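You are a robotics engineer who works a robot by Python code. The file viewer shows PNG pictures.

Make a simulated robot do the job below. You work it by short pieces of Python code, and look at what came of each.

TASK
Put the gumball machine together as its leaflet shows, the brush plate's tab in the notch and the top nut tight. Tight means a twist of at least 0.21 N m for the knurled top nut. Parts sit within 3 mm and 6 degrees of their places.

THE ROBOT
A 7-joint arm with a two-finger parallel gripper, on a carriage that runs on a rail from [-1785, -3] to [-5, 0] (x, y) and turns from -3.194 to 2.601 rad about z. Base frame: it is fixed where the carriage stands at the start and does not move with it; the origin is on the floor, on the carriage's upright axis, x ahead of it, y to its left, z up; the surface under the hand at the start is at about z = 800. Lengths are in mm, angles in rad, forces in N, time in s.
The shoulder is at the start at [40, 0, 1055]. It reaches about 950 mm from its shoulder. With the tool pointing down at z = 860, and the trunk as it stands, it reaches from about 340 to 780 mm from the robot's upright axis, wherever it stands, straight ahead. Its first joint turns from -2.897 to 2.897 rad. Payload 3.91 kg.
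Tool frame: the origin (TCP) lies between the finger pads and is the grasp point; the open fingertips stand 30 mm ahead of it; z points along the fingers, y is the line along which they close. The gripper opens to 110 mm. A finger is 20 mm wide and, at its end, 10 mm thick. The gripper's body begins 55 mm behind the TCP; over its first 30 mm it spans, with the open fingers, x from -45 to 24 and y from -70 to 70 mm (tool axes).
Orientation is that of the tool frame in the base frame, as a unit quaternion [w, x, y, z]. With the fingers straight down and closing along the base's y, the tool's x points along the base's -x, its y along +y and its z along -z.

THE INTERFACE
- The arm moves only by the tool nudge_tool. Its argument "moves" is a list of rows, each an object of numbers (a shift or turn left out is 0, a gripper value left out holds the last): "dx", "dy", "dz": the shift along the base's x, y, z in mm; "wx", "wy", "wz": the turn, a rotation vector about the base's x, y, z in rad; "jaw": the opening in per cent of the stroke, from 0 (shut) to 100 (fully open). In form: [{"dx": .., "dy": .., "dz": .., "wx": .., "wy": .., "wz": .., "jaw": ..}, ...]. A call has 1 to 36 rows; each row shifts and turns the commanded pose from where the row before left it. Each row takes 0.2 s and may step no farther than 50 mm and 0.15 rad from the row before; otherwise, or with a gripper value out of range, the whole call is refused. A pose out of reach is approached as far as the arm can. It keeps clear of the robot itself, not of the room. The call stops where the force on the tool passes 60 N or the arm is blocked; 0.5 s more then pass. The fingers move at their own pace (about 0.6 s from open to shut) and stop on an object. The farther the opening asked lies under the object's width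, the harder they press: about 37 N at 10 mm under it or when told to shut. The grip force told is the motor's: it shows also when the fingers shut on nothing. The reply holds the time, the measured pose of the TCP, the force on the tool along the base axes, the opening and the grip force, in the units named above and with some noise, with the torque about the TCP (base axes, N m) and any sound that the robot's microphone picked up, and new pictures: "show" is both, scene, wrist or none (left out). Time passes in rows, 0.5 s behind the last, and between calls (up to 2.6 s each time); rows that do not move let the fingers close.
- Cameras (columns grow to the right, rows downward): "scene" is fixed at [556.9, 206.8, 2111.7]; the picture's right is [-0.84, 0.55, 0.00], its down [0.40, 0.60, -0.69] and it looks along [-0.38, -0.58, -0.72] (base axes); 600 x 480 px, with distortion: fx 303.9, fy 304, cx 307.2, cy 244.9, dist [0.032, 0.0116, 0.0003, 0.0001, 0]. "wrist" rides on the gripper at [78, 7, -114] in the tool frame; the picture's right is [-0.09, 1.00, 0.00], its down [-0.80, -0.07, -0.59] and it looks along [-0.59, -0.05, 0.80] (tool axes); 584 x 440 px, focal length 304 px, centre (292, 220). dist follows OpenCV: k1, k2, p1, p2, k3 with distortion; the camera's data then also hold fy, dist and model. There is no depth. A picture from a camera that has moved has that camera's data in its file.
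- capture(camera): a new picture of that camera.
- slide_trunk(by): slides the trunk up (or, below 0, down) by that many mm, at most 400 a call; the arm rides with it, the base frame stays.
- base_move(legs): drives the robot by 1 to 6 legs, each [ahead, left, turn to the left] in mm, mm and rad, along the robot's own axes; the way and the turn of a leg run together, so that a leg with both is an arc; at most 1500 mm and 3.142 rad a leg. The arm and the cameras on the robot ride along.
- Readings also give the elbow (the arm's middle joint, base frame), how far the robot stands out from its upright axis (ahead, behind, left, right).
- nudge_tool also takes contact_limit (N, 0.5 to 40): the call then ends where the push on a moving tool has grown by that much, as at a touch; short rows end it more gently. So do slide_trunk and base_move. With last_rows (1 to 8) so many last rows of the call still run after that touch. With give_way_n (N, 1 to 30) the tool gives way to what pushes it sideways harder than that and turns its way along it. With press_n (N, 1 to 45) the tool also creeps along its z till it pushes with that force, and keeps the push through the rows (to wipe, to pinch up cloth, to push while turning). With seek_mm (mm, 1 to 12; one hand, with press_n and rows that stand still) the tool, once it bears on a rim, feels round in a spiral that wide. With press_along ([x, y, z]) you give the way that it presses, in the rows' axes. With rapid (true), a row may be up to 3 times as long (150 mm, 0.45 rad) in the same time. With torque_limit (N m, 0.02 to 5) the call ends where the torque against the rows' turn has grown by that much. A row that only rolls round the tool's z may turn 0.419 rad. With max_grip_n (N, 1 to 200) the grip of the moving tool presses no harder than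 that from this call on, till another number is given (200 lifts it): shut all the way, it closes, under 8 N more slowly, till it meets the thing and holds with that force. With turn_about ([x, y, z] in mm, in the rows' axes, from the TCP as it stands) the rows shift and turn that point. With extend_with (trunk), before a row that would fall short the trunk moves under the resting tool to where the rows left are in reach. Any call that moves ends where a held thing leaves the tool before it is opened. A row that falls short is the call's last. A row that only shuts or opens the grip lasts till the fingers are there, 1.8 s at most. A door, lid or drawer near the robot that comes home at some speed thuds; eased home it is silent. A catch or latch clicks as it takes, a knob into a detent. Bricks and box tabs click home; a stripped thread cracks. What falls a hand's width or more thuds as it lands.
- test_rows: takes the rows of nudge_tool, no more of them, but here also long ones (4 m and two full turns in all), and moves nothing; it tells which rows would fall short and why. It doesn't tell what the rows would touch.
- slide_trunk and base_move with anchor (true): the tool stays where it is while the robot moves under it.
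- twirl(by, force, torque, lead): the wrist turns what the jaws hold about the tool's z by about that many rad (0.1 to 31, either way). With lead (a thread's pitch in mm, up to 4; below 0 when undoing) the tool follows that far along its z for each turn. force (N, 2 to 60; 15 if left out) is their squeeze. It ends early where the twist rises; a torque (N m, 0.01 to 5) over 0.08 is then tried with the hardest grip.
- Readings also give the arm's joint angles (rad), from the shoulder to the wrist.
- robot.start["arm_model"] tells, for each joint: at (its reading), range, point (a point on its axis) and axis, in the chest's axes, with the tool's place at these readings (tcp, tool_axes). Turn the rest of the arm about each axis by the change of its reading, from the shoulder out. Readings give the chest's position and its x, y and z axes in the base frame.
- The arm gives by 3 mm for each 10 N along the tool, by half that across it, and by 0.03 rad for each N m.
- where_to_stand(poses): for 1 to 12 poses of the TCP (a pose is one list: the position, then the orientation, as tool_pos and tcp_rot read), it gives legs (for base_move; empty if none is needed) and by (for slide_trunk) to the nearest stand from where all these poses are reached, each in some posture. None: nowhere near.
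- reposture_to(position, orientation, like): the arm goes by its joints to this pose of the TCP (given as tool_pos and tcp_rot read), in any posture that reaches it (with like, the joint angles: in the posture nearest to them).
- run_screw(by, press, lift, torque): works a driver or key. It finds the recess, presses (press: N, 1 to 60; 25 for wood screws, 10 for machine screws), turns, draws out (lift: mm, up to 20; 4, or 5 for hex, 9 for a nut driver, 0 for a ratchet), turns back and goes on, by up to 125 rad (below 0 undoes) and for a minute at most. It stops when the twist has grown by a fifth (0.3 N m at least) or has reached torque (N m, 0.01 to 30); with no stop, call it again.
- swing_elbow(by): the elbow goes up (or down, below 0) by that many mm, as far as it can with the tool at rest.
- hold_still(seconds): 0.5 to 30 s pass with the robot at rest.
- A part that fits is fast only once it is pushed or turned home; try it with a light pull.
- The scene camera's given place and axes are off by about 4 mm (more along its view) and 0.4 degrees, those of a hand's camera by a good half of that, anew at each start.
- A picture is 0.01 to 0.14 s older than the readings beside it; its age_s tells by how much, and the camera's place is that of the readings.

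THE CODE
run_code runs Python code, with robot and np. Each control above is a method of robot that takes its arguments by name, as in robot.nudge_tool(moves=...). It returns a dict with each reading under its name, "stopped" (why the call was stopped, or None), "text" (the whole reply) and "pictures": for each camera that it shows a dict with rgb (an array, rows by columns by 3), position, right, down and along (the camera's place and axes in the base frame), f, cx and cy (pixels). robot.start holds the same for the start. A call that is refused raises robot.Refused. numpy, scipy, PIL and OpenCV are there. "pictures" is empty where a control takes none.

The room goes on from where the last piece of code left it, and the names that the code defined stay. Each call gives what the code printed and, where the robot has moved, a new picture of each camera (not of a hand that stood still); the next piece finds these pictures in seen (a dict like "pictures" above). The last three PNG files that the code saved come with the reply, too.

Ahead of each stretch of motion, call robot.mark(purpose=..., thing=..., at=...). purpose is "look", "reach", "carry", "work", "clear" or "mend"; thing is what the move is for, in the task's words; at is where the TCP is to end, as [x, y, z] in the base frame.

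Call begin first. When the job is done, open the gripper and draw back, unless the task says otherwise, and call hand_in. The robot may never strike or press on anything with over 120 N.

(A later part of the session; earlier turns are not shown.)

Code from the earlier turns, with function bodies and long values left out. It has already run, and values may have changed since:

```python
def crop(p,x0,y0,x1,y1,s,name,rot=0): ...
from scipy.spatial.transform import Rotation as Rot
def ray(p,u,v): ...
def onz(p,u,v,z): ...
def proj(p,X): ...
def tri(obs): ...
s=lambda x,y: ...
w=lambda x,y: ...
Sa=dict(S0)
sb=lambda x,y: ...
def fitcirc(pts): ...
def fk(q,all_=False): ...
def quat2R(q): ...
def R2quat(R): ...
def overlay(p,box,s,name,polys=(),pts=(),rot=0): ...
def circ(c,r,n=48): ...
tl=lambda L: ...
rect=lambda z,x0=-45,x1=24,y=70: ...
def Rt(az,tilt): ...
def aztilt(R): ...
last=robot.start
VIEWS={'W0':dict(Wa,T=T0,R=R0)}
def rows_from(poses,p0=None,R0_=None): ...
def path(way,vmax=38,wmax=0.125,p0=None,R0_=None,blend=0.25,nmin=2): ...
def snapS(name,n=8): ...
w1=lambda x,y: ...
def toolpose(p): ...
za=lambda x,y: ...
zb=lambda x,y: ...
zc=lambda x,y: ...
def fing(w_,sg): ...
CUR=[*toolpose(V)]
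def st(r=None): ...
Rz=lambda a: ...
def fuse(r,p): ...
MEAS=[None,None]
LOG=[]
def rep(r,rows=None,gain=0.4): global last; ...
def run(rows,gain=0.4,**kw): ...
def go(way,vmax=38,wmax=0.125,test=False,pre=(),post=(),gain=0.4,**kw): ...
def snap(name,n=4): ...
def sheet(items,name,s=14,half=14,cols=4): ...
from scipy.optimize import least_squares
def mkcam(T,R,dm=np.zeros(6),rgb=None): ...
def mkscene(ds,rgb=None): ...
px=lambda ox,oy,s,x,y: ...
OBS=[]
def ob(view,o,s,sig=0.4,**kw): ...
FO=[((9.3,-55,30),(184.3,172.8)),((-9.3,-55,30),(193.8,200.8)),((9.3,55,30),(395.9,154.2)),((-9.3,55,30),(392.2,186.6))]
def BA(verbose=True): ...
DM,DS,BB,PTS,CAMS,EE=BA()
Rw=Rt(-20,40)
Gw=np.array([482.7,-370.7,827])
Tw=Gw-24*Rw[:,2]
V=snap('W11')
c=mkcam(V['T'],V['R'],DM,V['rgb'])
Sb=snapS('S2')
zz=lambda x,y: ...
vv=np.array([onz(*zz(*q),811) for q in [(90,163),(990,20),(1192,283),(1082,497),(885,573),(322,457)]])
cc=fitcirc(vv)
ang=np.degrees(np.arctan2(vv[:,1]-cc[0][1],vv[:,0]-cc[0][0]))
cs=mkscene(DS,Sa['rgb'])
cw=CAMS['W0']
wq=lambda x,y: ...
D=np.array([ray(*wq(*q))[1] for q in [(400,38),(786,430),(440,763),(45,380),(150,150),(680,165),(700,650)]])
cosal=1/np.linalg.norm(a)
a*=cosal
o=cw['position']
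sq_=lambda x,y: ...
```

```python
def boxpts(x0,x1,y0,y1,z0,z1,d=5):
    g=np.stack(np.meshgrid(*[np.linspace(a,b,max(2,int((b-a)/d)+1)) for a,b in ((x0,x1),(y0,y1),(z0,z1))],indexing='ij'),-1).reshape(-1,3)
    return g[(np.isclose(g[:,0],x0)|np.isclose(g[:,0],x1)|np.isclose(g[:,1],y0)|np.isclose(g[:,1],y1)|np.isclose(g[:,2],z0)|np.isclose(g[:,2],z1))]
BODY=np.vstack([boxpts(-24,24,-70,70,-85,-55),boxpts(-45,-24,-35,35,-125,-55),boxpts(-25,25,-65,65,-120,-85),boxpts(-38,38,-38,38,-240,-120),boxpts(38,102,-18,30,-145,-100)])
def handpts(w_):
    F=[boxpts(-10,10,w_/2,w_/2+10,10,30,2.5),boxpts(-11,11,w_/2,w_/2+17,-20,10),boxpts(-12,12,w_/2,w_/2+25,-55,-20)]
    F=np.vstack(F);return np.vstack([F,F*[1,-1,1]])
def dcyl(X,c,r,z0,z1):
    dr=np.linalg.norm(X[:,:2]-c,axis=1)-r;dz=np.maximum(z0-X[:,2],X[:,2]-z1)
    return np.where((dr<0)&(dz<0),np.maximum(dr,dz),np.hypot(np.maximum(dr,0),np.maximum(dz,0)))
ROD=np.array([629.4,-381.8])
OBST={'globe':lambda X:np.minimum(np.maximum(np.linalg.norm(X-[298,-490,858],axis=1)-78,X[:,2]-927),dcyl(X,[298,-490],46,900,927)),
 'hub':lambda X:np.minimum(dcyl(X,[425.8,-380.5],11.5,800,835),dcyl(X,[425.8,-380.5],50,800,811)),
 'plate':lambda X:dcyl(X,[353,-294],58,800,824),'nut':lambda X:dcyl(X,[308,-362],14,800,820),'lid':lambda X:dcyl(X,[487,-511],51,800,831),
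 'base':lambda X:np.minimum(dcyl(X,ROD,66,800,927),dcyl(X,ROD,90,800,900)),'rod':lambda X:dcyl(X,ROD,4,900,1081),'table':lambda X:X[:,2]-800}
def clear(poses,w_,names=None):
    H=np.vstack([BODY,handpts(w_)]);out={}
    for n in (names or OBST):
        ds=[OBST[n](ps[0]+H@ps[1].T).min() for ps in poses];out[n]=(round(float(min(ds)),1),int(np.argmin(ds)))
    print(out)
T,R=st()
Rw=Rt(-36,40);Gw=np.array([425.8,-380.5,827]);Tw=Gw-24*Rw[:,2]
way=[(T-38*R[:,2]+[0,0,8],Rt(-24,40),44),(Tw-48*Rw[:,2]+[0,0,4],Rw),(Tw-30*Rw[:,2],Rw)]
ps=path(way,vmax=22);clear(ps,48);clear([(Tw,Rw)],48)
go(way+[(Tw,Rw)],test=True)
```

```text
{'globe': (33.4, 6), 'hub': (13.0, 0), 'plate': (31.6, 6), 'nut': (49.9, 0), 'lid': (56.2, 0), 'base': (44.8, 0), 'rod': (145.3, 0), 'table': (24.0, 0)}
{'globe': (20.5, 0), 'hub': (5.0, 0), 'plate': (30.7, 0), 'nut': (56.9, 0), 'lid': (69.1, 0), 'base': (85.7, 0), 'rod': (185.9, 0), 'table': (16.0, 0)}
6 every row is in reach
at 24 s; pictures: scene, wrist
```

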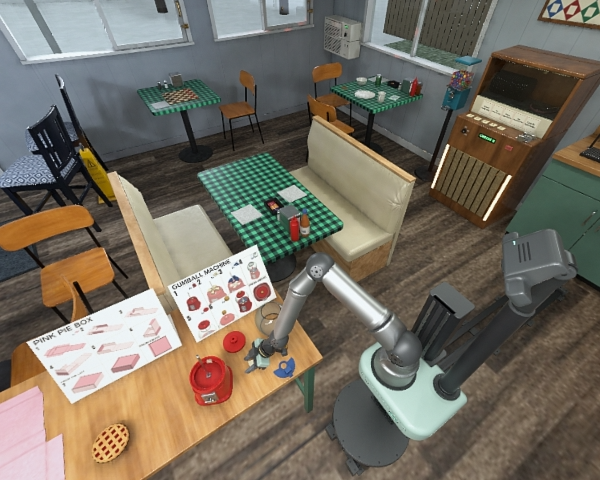

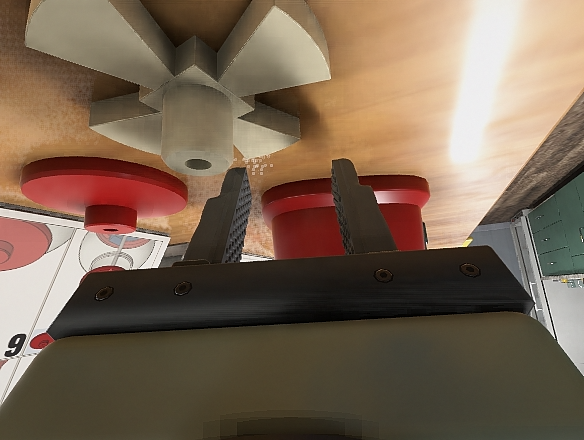

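```python
robot.mark(purpose='mend',thing='dispensing wheel (it slid away)',at=list(Tw))
go(way,vmax=20)
V=snap('W12')
c=mkcam(V['T'],V['R'],DM,V['rgb'])
WH=lambda cxy,yaw,z0:np.array([[cxy[0]+49.65*np.cos(np.radians(yaw+k*90+s_*19.9)),cxy[1]+49.65*np.sin(np.radians(yaw+k*90+s_*19.9)),z0+11] for k in range(4) for s_ in (-1,1)])
overlay(c,(170,40,420,230),5,'a.png',pts=[(X,'lime') for X in WH([425.8,-380.5],8.4,800)],polys=[(circ([425.8,-380.5,835],11.3),'lime')])
```

```text
meas-cmd [ 0.58  0.74 -0.1 ] [ 0.06  0.   -0.22]
stopped: None | t 25.9 est [ 397.95 -359.8   868.33] meas [ 398.29 -359.36  868.26] az/tilt/roll [-36.22  39.96   0.05] F [0.4, -0.2, 0.2] None M [0.03, 0.03, 0.0] w 49.0 gf 0.0 q [1.333, 0.908, 0.541, 2.224, 0.206, -0.579, -0.698] trunk [-588.0, 2.0]
at 26 s; pictures: scene, wrist, a.png
```

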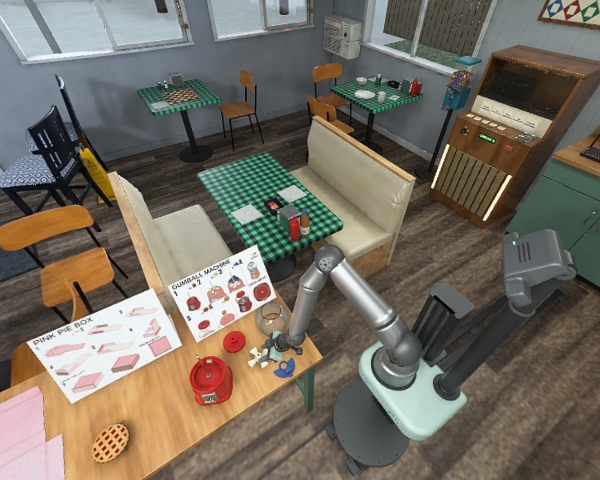

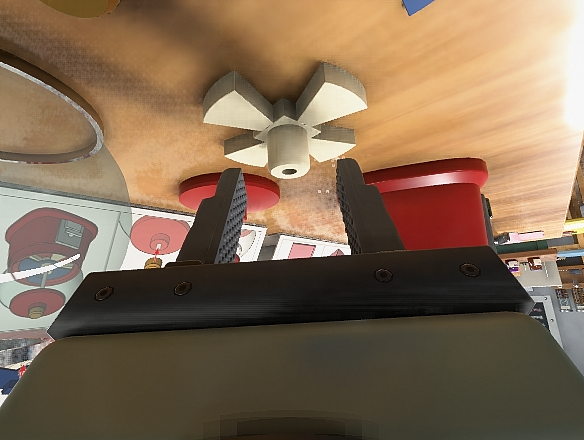

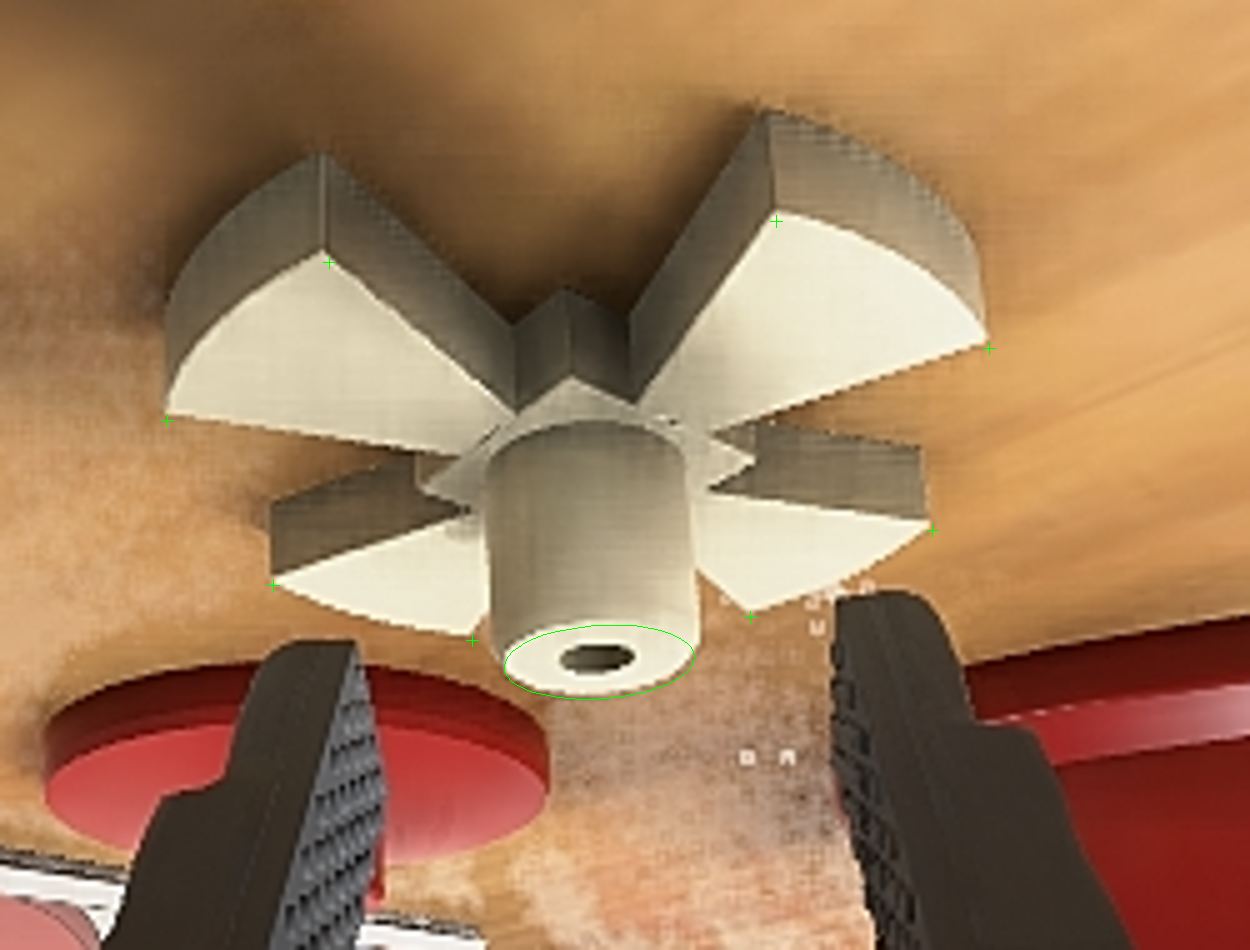

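```python
CUR[0],CUR[1]=0.5*(CUR[0]+MEAS[0]),CUR[1]
robot.mark(purpose='reach',thing='dispensing wheel',at=list(Tw))
go([(Tw,Rw,36)],vmax=12,post=[dict(),dict(jaw=8),dict()])
V=snap('W13')
c=mkcam(V['T'],V['R'],DM,V['rgb'])
overlay(c,(170,70,420,260),5,'a.png',pts=[(X,'lime') for X in WH([425.8,-380.5],8.4,800)],polys=[(circ([425.8,-380.5,835],11.3),'lime')])
```

```text
meas-cmd [ 0.47 -1.31  0.89] [-0.07 -0.01  0.13]
stopped: None | t 27.8 est [ 413.51 -371.95  845.74] meas [ 413.79 -372.74  846.27] az/tilt/roll [-35.87  40.05  -0.05] F [-0.4, 0.3, 0.4] [0.02, -0.03, 0.17] M [0.05, 0.01, -0.04] w 23.6 gf 37.3 q [1.311, 0.99, 0.527, 2.138, 0.201, -0.572, -0.728] trunk [-588.0, 2.0]
at 28 s; pictures: scene, wrist, a.png
```

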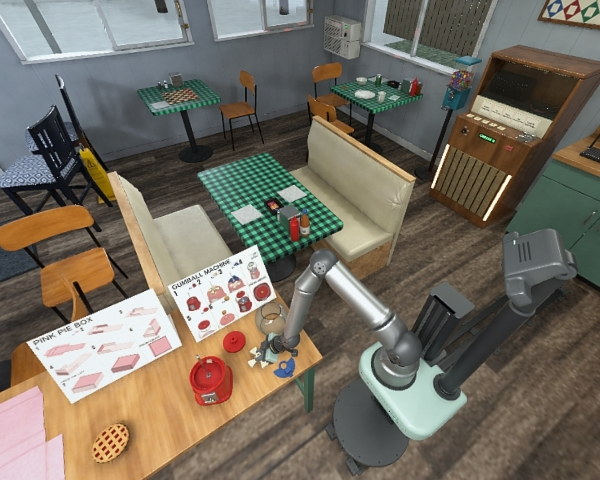

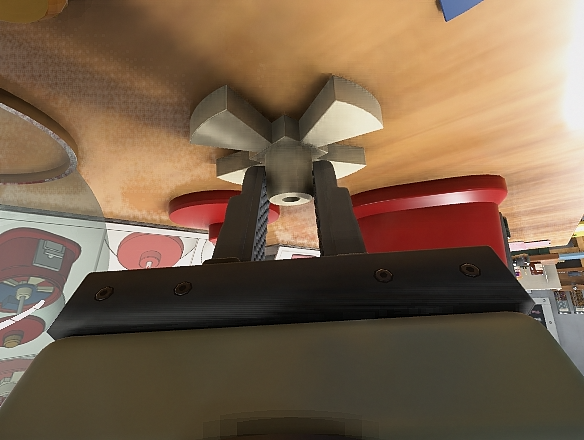

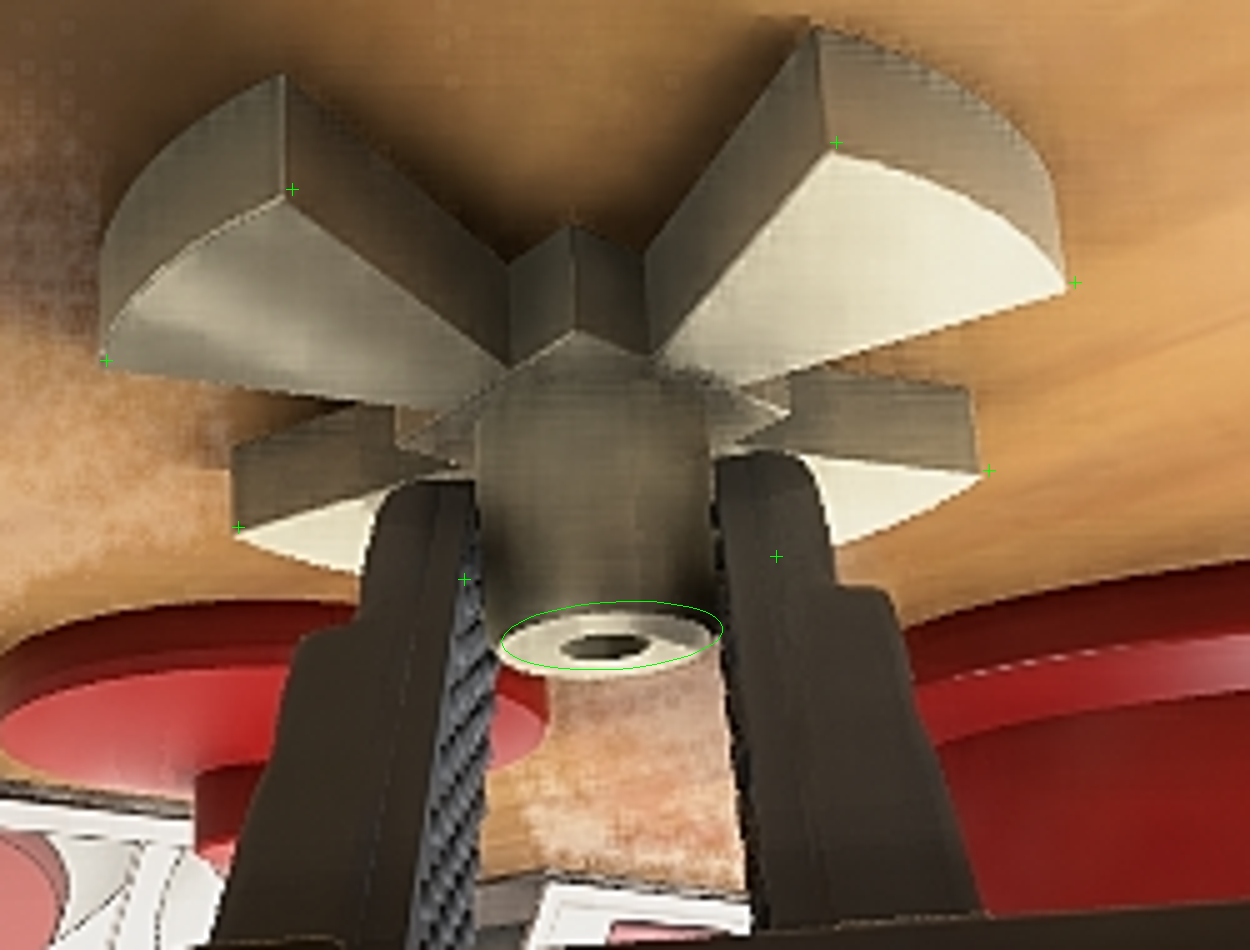

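```python
PAR=dict(b0=[647.2,-420.3,0.2],b1=[629.4,-381.8,-21.5],bd=[7.7,908,1080.2],wd=[49.65,20,11,35,21],wa=[482.7,-370.7,-2.5],wb=[425.8,-380.5,8.4],wc=[425.8,-380.5,8.4],zt=[800.],lid=[487,-511,830],ring=[353,-294,802])
def wheelpts(wd):
    r,ha,zv,zh,sq=wd;out={'hub':np.array([0,0,zh])}
    for k in range(4):
        for s_,nm in ((-1,'m'),(1,'p')):
            a=np.radians(90*k+s_*ha);out[f'v{k}{nm}']=np.array([r*np.cos(a),r*np.sin(a),zv]);out[f'u{k}{nm}']=np.array([r*np.cos(a),r*np.sin(a),0])
        a=np.radians(90*k+45);out[f's{k}']=np.array([sq*np.cos(a),sq*np.sin(a),zv])
    return out
def points(P_):
    pts={n:P_[n] for n in P_ if len(P_[n])==3}
    h,zs,ztop=P_['bd']
    for j in (0,1):
        b=P_[f'b{j}'];c_=np.array([b[0],b[1],zs]);R=Rz(b[2])
        pts[f'sq{j}']=c_;pts[f'top{j}']=np.array([b[0],b[1],ztop])
        for n,d in (('a',(-h,-h,0)),('b',(-h,h,0)),('c',(h,h,0)),('d',(h,-h,0))): pts[f'{n}{j}']=c_+R@d
    W=wheelpts(P_['wd'])
    for j in 'abc':
        b=P_['w'+j];R=Rz(b[2])
        for n,X in W.items(): pts[j+'_'+n]=np.array([b[0],b[1],P_['zt'][0]])+R@X
    return pts
ren={'hub':'a_hub','v1':'a_v0m','v2':'a_v0p','v3':'a_v3p','v4':'a_v3m','v5':'a_v1m'}
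OBS=[(k,ren.get(n,n),u,v,sg) for k,n,u,v,sg in OBS]
ob('W11',(0,0),3.6,sig=0.6,b_hub=(714,591),b_v2p=(90,163),b_v1p=(990,20),b_v1m=(1192,283),b_v0p=(1082,497),b_v0m=(885,573),b_v3m=(322,457),b_s1=(700,235),b_s2=(503,362),b_s0=(915,395),b_u0p=(1077,424),b_u3m=(329,372))
ob('W12',(170,40),5,b_hub=(597,659),b_v2p=(165,413),b_v2m=(324,252),b_u2m=(322,149),b_v1p=(776,211),b_u1p=(768,111),b_v1m=(990,341),b_v0p=(931,522),b_u0p=(921,447),b_v0m=(750,610),b_v3p=(470,635),b_v3m=(272,581),b_u3m=(270,503),b_s1=(573,378))
ob('W13',(170,70),5,c_hub=(606,647),c_v2p=(100,367),c_v2m=(286,195),c_u2m=(284,73),c_v1p=(830,150),c_u1p=(816,28),c_v1m=(1069,291),c_v0p=(982,477),c_u0p=(969,388),c_v3m=(234,533),c_u3m=(231,449),c_s1=(577,329))
def BA(verbose=True,extra=None):
    vs=sorted({o[0] for o in OBS if o[0]!='S'});keys=list(PAR);sz=np.cumsum([12]+[len(PAR[k]) for k in keys])
    x0=np.r_[DM,DS,np.concatenate([np.array(PAR[k],float) for k in keys]),np.zeros(6*len(vs))]
    def unpack(x):
        dm,ds=x[:6],x[6:12];P_={k:x[sz[i]:sz[i+1]] for i,k in enumerate(keys)};o=sz[-1]
        cams={'S':mkscene(ds,Sa['rgb'])}
        for i,k in enumerate(vs):
            e=x[o+6*i:o+6*i+6];T=VIEWS[k]['T']+e[:3];R=Rot.from_rotvec(e[3:]).as_matrix()@VIEWS[k]['R']
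            cams[k]=mkcam(T,R,dm,VIEWS[k]['rgb']);cams[k]['T']=T;cams[k]['R']=R
        return dm,ds,P_,points(P_),cams,x[o:].reshape(-1,6)
    def res(x):
        dm,ds,P_,pts,cams,e=unpack(x)
        r=[(proj(cams[k],pts[n])[0]-[u,v])/sg for k,n,u,v,sg in OBS]
        ct=mkcam(np.zeros(3),np.eye(3),dm)
        r+=[(proj(ct,X)[0]-uv)/0.8 for X,uv in FO]
        r+=[dm/[2,2,2,.004,.004,.004],ds/[4,4,5,.007,.007,.007],(e/[.55,.55,.55,.002,.002,.002]).ravel()]
        if extra: r+=extra(P_,pts,cams)
        return np.concatenate(r)
    sol=least_squares(res,x0,x_scale='jac');out=unpack(sol.x)
    sd=np.sqrt(np.diag(np.linalg.pinv(sol.jac.T@sol.jac)))
    if verbose:
        print('chi2',2*sol.cost,len(sol.fun)-len(x0));print('dm',out[0][:3],np.degrees(out[0][3:]),sd[:3]);print('ds',out[1][:3],np.degrees(out[1][3:]))
        for i,k in enumerate(keys): print(k,out[2][k],sd[sz[i]:sz[i+1]])
        print('bad',[(o[:2],sol.fun[2*i:2*i+2]) for i,o in enumerate(OBS) if np.abs(sol.fun[2*i:2*i+2]).max()>2.2])
    for k in keys: PAR[k]=list(out[2][k])
    return out
DM,DS,PP,PTS,CAMS,EE=BA()
c=CAMS['W13'];print(c['T'],aztilt(c['R']))
wb_tool=c['R'].T@(np.r_[PP['wc'][:2],PP['zt']]-c['T']);Rw_tool=c['R'].T@Rz(PP['wc'][2]);print('wheel bottom in tool',wb_tool,'hub z=27',wb_tool+27*Rw_tool[:,2])
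```

```text
chi2 76.88831566778511 146
dm [1.93 1.73 0.1 ] [-0.15 -0.26  0.2 ] [0.37 0.39 0.53]
ds [1.02 0.09 1.95] [ 0.12 -0.05  0.09]
b0 [ 647.04 -420.21    0.15] [0.62 0.47 0.66]
b1 [ 629.27 -381.79  -21.17] [0.89 0.62 0.93]
bd [   7.69  908.36 1080.28] [0.08 0.83 0.57]
wd [49.87 19.76 11.23 35.52 20.79] [0.19 0.05 0.1  0.21 0.15]
wa [ 482.75 -370.58   -2.73] [0.65 0.51 0.2 ]
wb [ 425.86 -380.62    8.35] [0.71 0.6  0.15]
wc [ 426.09 -381.64    8.15] [0.82 0.75 0.19]
zt [799.37] [0.58]
lid [ 486.8  -510.83  830.08] [0.76 0.8  1.03]
ring [ 353.   -293.79  801.03] [1.43 0.89 2.85]
bad []
[ 413.79 -372.74  845.72] (np.float64(-35.87), np.float64(40.0), np.float64(-0.02))
wheel bottom in tool [18.16  0.01 45.27] hub z=27 [ 0.8   0.   24.59]
at 28 s; pictures: none, as the robot has not moved
```

```python
CUR[0]=0.5*(CUR[0]+CAMS['W13']['T'])
ROD=np.array([629.3,-381.8]);ZTOP=1080.3
hold=lambda X,R,pt:(np.array(X,float)-R@pt,R)
Rp=Rt(-65.4,40)
way=[hold([427,-379,850],Rt(-38,40),wb_tool),hold([510,-378,1050],Rt(-56,40),wb_tool),hold([570,-380,1108],Rp,wb_tool),hold([*ROD,1103],Rp,wb_tool)]
robot.mark(purpose='carry',thing='dispensing wheel',at=list(hold([*ROD,900],Rp,wb_tool)[0]))
clear(path(way),24,['globe','base','rod','lid'])
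go(way+[hold([*ROD,z],Rp,wb_tool) for z in (1000,900)],test=True)
go(way,vmax=36)
V=snap('W14');c=mkcam(V['T'],V['R'],DM,V['rgb'])
W=wheelpts(PP['wd'])
overlay(c,(170,0,420,230),5,'a.png',pts=[(V['T']+V['R']@(wb_tool+Rw_tool@W[n]),'lime') for n in ('hub','v2p','v2m','v1p','v1m','v0p','v3m')]+[([*ROD,ZTOP],'red')],polys=[(np.array([[*ROD,908],[*ROD,ZTOP]]),'red')])
print(V['T']+V['R']@wb_tool)
```

```text
{'globe': (24.5, 0), 'base': (75.3, 3), 'rod': (39.9, 12), 'lid': (73.5, 0)}
18 every row is in reach
meas-cmd [-3.29 -0.25  1.82] [0.1  0.02 0.2 ]
stopped: None | t 30.9 est [ 621.65 -368.09 1150.08] meas [ 619.67 -368.25 1151.17] az/tilt/roll [-65.2   39.9    0.03] F [0.3, -0.4, -0.6] None M [0.02, -0.01, -0.05] w 23.6 gf 37.1 q [0.644, 0.609, 0.305, 1.449, 2.187, -0.759, -1.836] trunk [-588.0, 2.0]
[ 626.04 -381.95 1104.79]
at 31 s; pictures: scene, wrist, a.png
```

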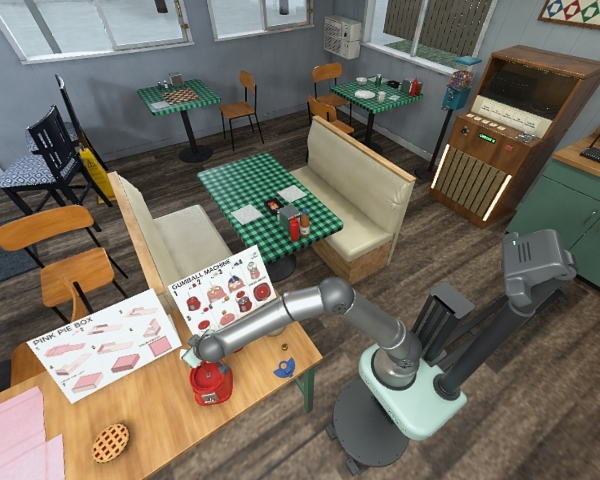

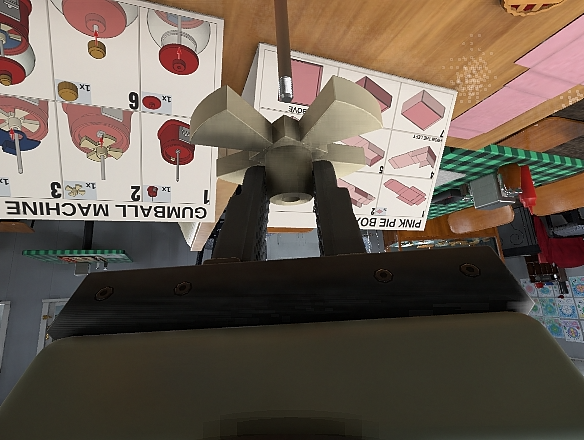

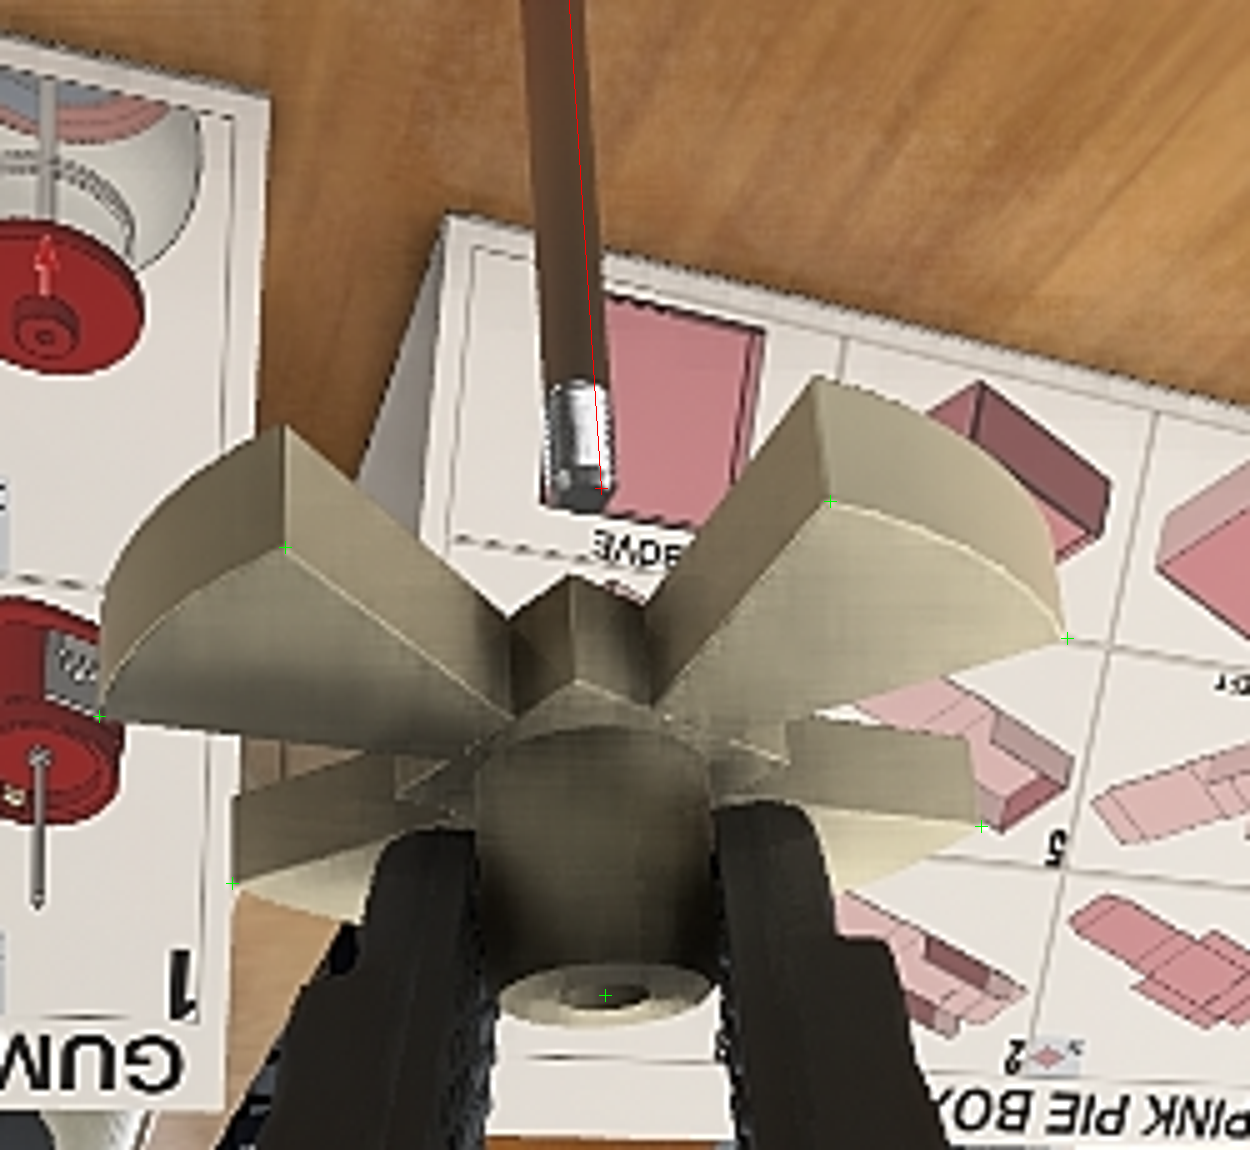

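```python
print(LOG[-1][1],LOG[-1][3][0])
crop(V,0,0,230,230,5,'b.png',rot=180)
sheet([('W14',286,92)],'a.png',s=24,half=16)
from scipy.ndimage import map_coordinates
def rod_edges(p,v0,v1,uc,half=12,chan=lambda a:a.sum(2)):
    g=chan(p['rgb'].astype(float));out=[]
    for v in range(v0,v1):
        u0=int(round(uc(v)));row=g[v,u0-half:u0+half+1];d=np.diff(row)
        def sub(lo,hi,sg):
            k=lo+np.argmax(sg*d[lo:hi]);w_=np.clip(sg*d[k-1:k+2],0,None);return u0-half+0.5+(w_@np.arange(k-1,k+2))/w_.sum()
        out.append((v,sub(1,half-2,-1),sub(half+2,2*half-1,1)))
    return np.array(out)
E=rod_edges(V,2,58,lambda v:280.2+v*0.064)
print(E[::5],(E[:,2]-E[:,1])[::5])
for z in (1079.3,1080.3,1081.3): print(onz(c,*px(170,0,5,583,494),z)-(V['T']+V['R']@wb_tool))
```

```text
[619.7, -368.4, 1150.9] [ 619.64 -368.09 1151.44]
[[  2.   273.71 286.5 ]
 [  7.   273.96 286.72]
 [ 12.   274.5  287.11]
 [ 17.   274.55 287.5 ]
 [ 22.   274.85 287.73]
 [ 27.   275.5  288.15]
 [ 32.   275.5  288.5 ]
 [ 37.   275.79 288.53]
 [ 42.   276.5  289.2 ]
 [ 47.   276.3  289.5 ]
 [ 52.   276.35 289.87]
 [ 57.   276.8  290.18]] [12.79 12.76 12.61 12.95 12.89 12.65 13.   12.74 12.7  13.2  13.53 13.38]
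[  2.09  -2.74 -25.49]
[  1.56  -1.43 -24.49]
[  1.02  -0.12 -23.49]
at 31 s; pictures: b.png, a.png
```

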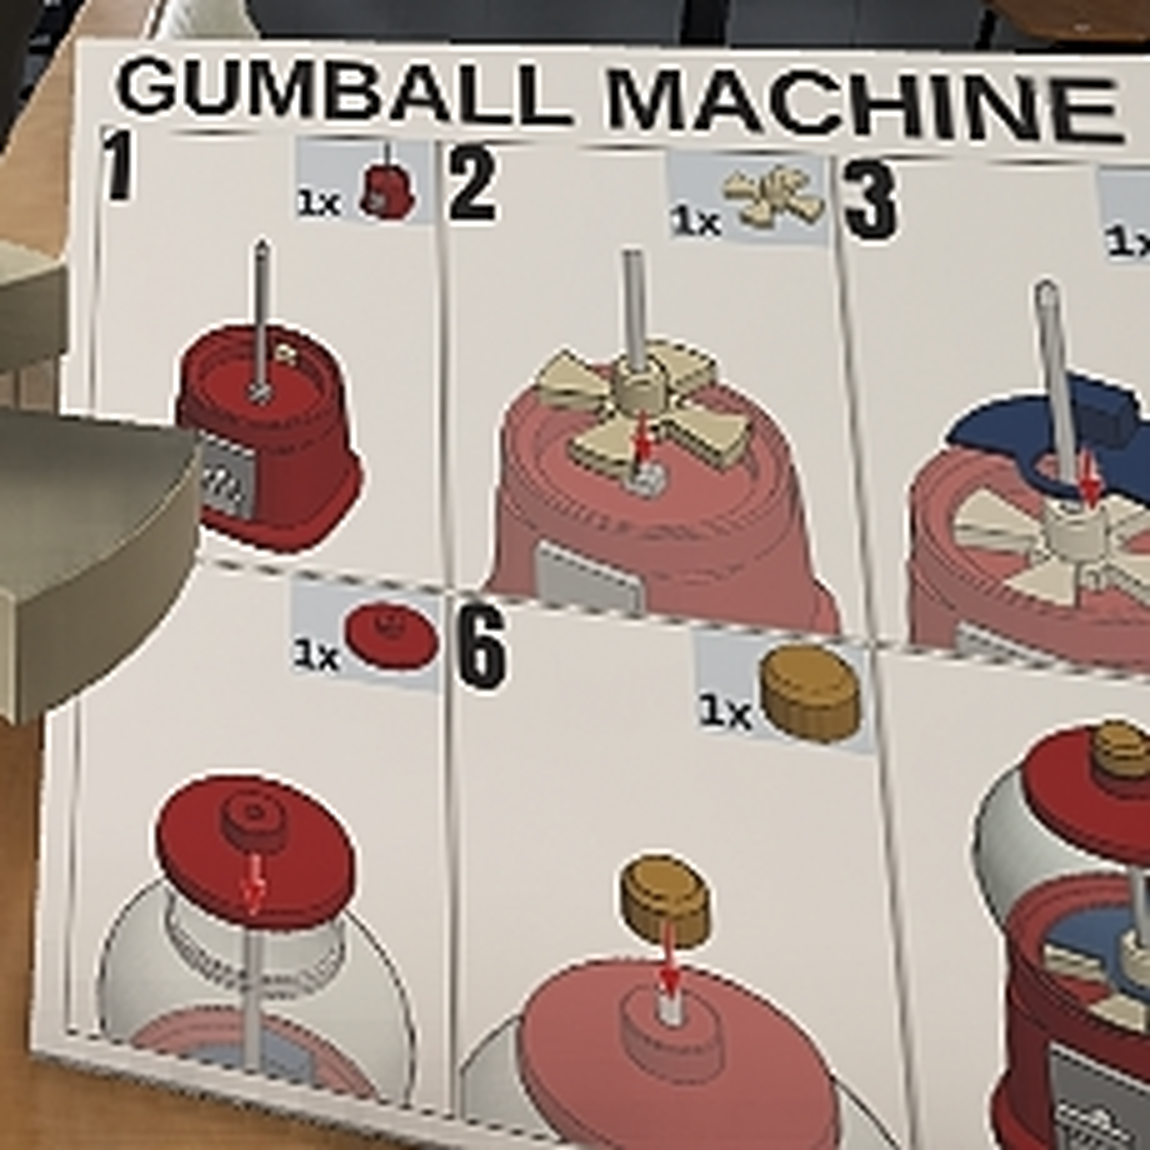

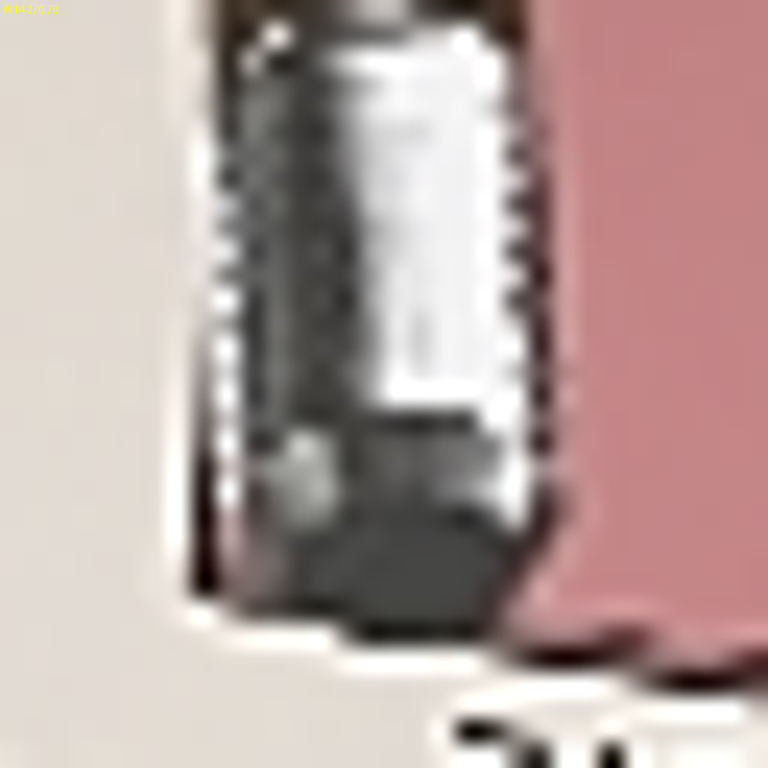

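```python
CUR[0]=MEAS[0]+[0,0,-0.7]
rows=[dict(dx=1.0,dy=-0.7,dz=-4),dict(dx=0.4,dy=-0.35,dz=-5)]+[dict(dz=-5)]*4+[dict(dz=-3)]*5+[dict(dz=-5)]*4
r=run(rows,contact_limit=5)
V=snap('W15');print('wheel bottom',V['T']+V['R']@wb_tool)
```

```text
meas-cmd [ 1.65 -0.04 -2.73] [-0.    0.02  0.12]
stopped: None | t 34.3 est [ 621.73 -369.31 1085.38] meas [ 622.72 -369.33 1083.74] az/tilt/roll [-65.2   39.95  -0.01] F [0.2, -0.8, -0.4] None M [0.01, -0.01, 0.02] w 23.6 gf 37.5 q [0.604, 0.688, 0.243, 1.504, 2.073, -0.66, -1.681] trunk [-588.0, 2.0]
wheel bottom [ 629.07 -383.09 1037.37]
at 34 s; pictures: scene, wrist
```

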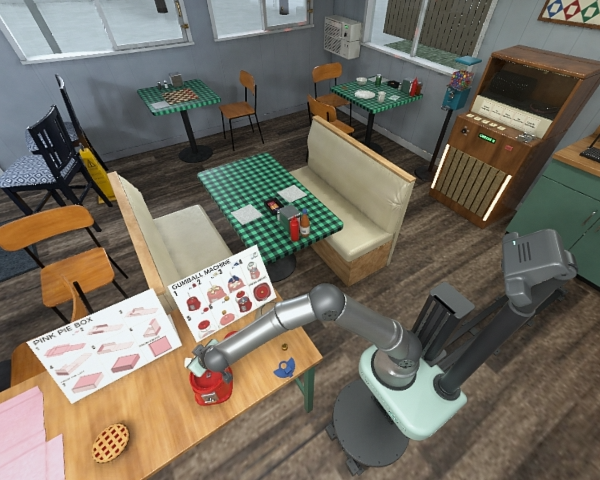

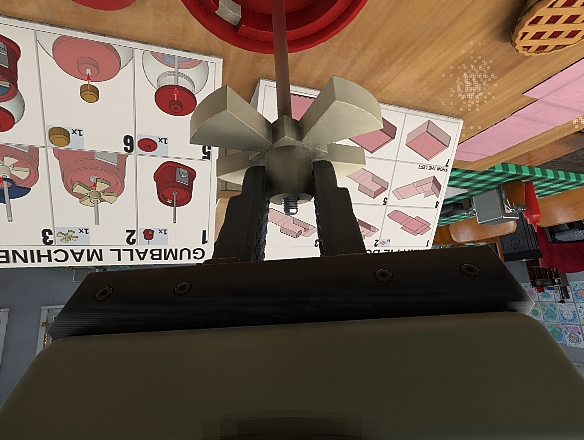

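```python
rows=[dict(dz=-10)]*12+[dict(dz=-4)]*2+[dict(dz=-2)]*9
r=run(rows,contact_limit=6)
V=snap('W16');print('wheel bottom',V['T']+V['R']@wb_tool)
c=mkcam(V['T'],V['R'],DM,V['rgb'])
overlay(c,(140,20,440,260),4,'a.png',pts=[(V['T']+V['R']@(wb_tool+Rw_tool@W[n]),'lime') for n in ('hub','v2p','v2m','v1p','v1m','v0p','v3m')])
```

```text
stopped: stopped in row 23: the force on the tool changed by as much as was asked; the commanded pose now lies on the row's line, as far along as the tool got | t 41.8 est [ 621.74 -369.57  945.5 ] meas [ 621.74 -369.57  945.5 ] az/tilt/roll [-65.31  39.98  -0.11] F [0.3, -0.6, 0.5] None M [-0.04, -0.04, -0.01] w 23.6 gf 37.1 q [0.476, 0.897, 0.052, 1.536, 1.82, -0.475, -1.307] trunk [-588.0, 2.0]
wheel bottom [ 628.01 -383.39  899.14]
at 42 s; pictures: scene, wrist, a.png
```

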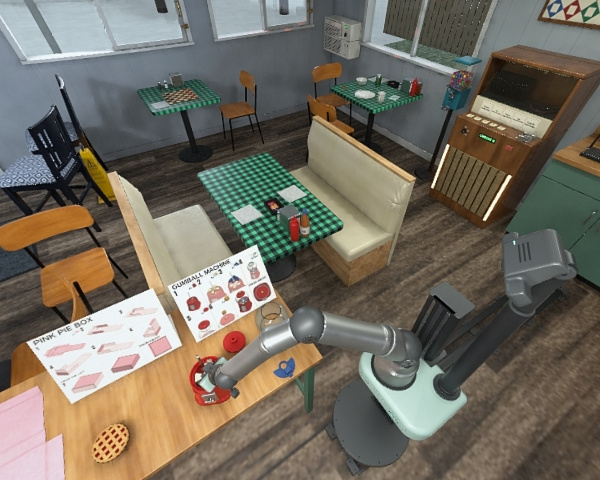

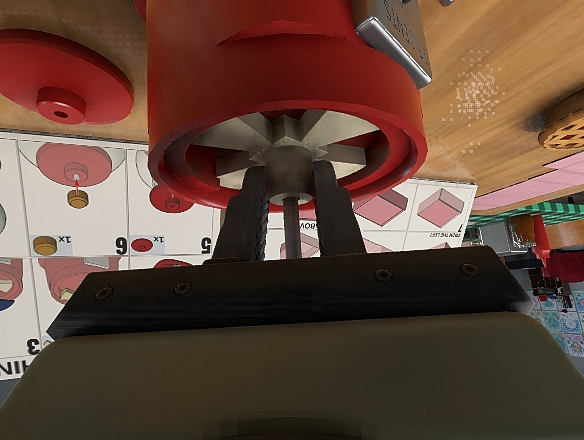

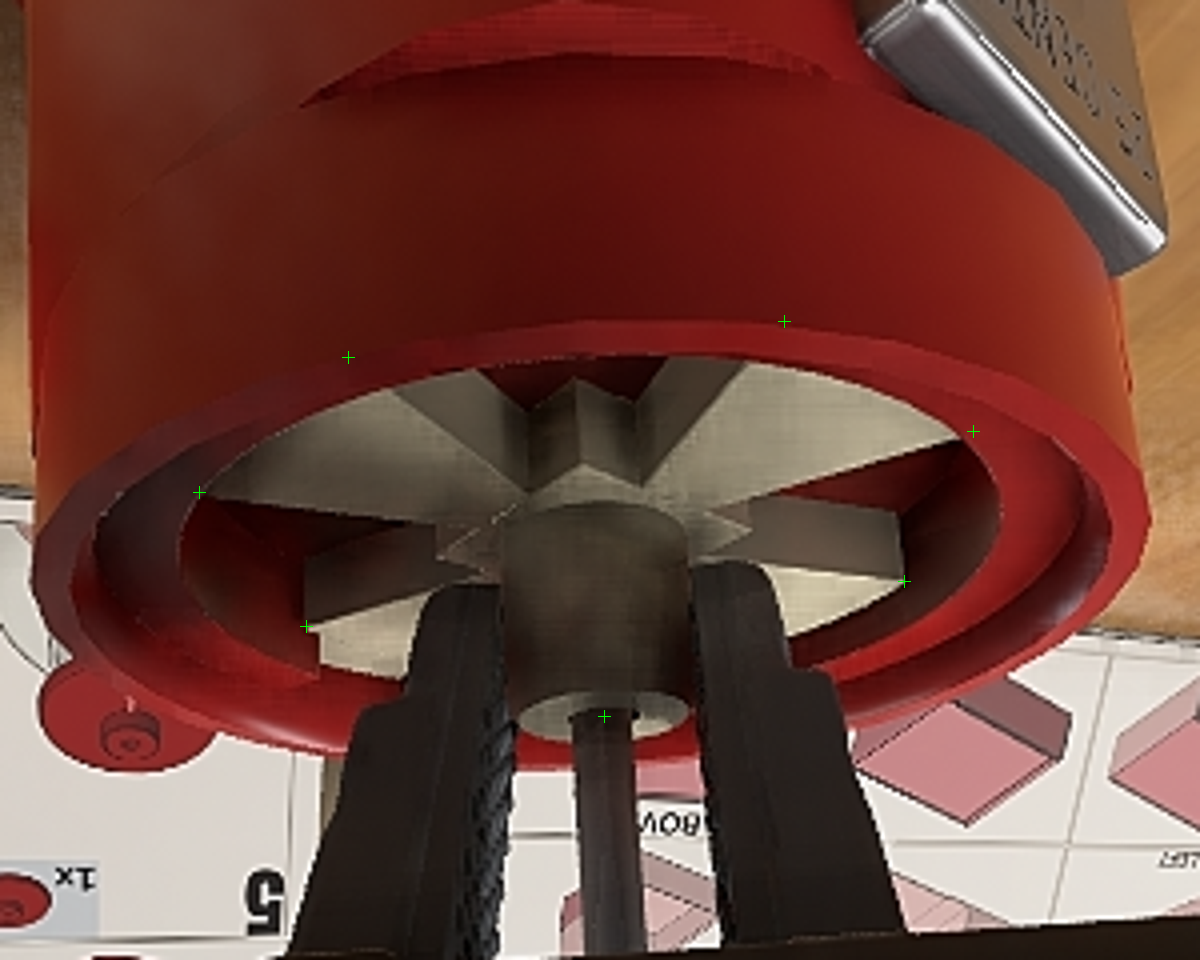

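```python
T,R=st()
Tn=T-62*R[:,2]+[0,0,18];Rn=Rt(-67,34)
robot.mark(purpose='clear',thing='dispensing wheel',at=list(Tn))
way=[(T-30*R[:,2],R,48),(Tn,Rn,62)]
OBST['base']=lambda X:np.minimum(np.where(np.linalg.norm(X[:,:2]-ROD,axis=1)>51,dcyl(X,ROD,66,800,927),X[:,2]-911),dcyl(X,ROD,90,800,890))
clear(path(way,vmax=22),44,['base','rod'])
go(way,vmax=22,pre=[dict(jaw=38)])
V=snap('W17');c=mkcam(V['T'],V['R'],DM,V['rgb'])
overlay(c,(180,20,400,200),6,'a.png',pts=[(np.r_[ROD,899.2]+Rz(-21.4)@W[n],'lime') for n in ('hub','v2p','v2m','v1p','v1m','v0p','v0m','v3m','v3p')])
```

```text
{'base': (11.9, 0), 'rod': (16.2, 0)}
meas-cmd [1.42 0.38 1.25] [ 0.01  0.11 -0.03]
stopped: None | t 43.8 est [ 605.74 -333.18 1011.51] meas [ 606.6  -332.96 1012.26] az/tilt/roll [-67.03  33.94  -0.09] F [0.1, 0.1, -0.2] None M [-0.04, 0.0, 0.03] w 68.4 gf 0.0 q [0.569, 0.74, 0.229, 1.599, 2.07, -0.621, -1.564] trunk [-588.0, 2.0]
at 44 s; pictures: scene, wrist, a.png
```

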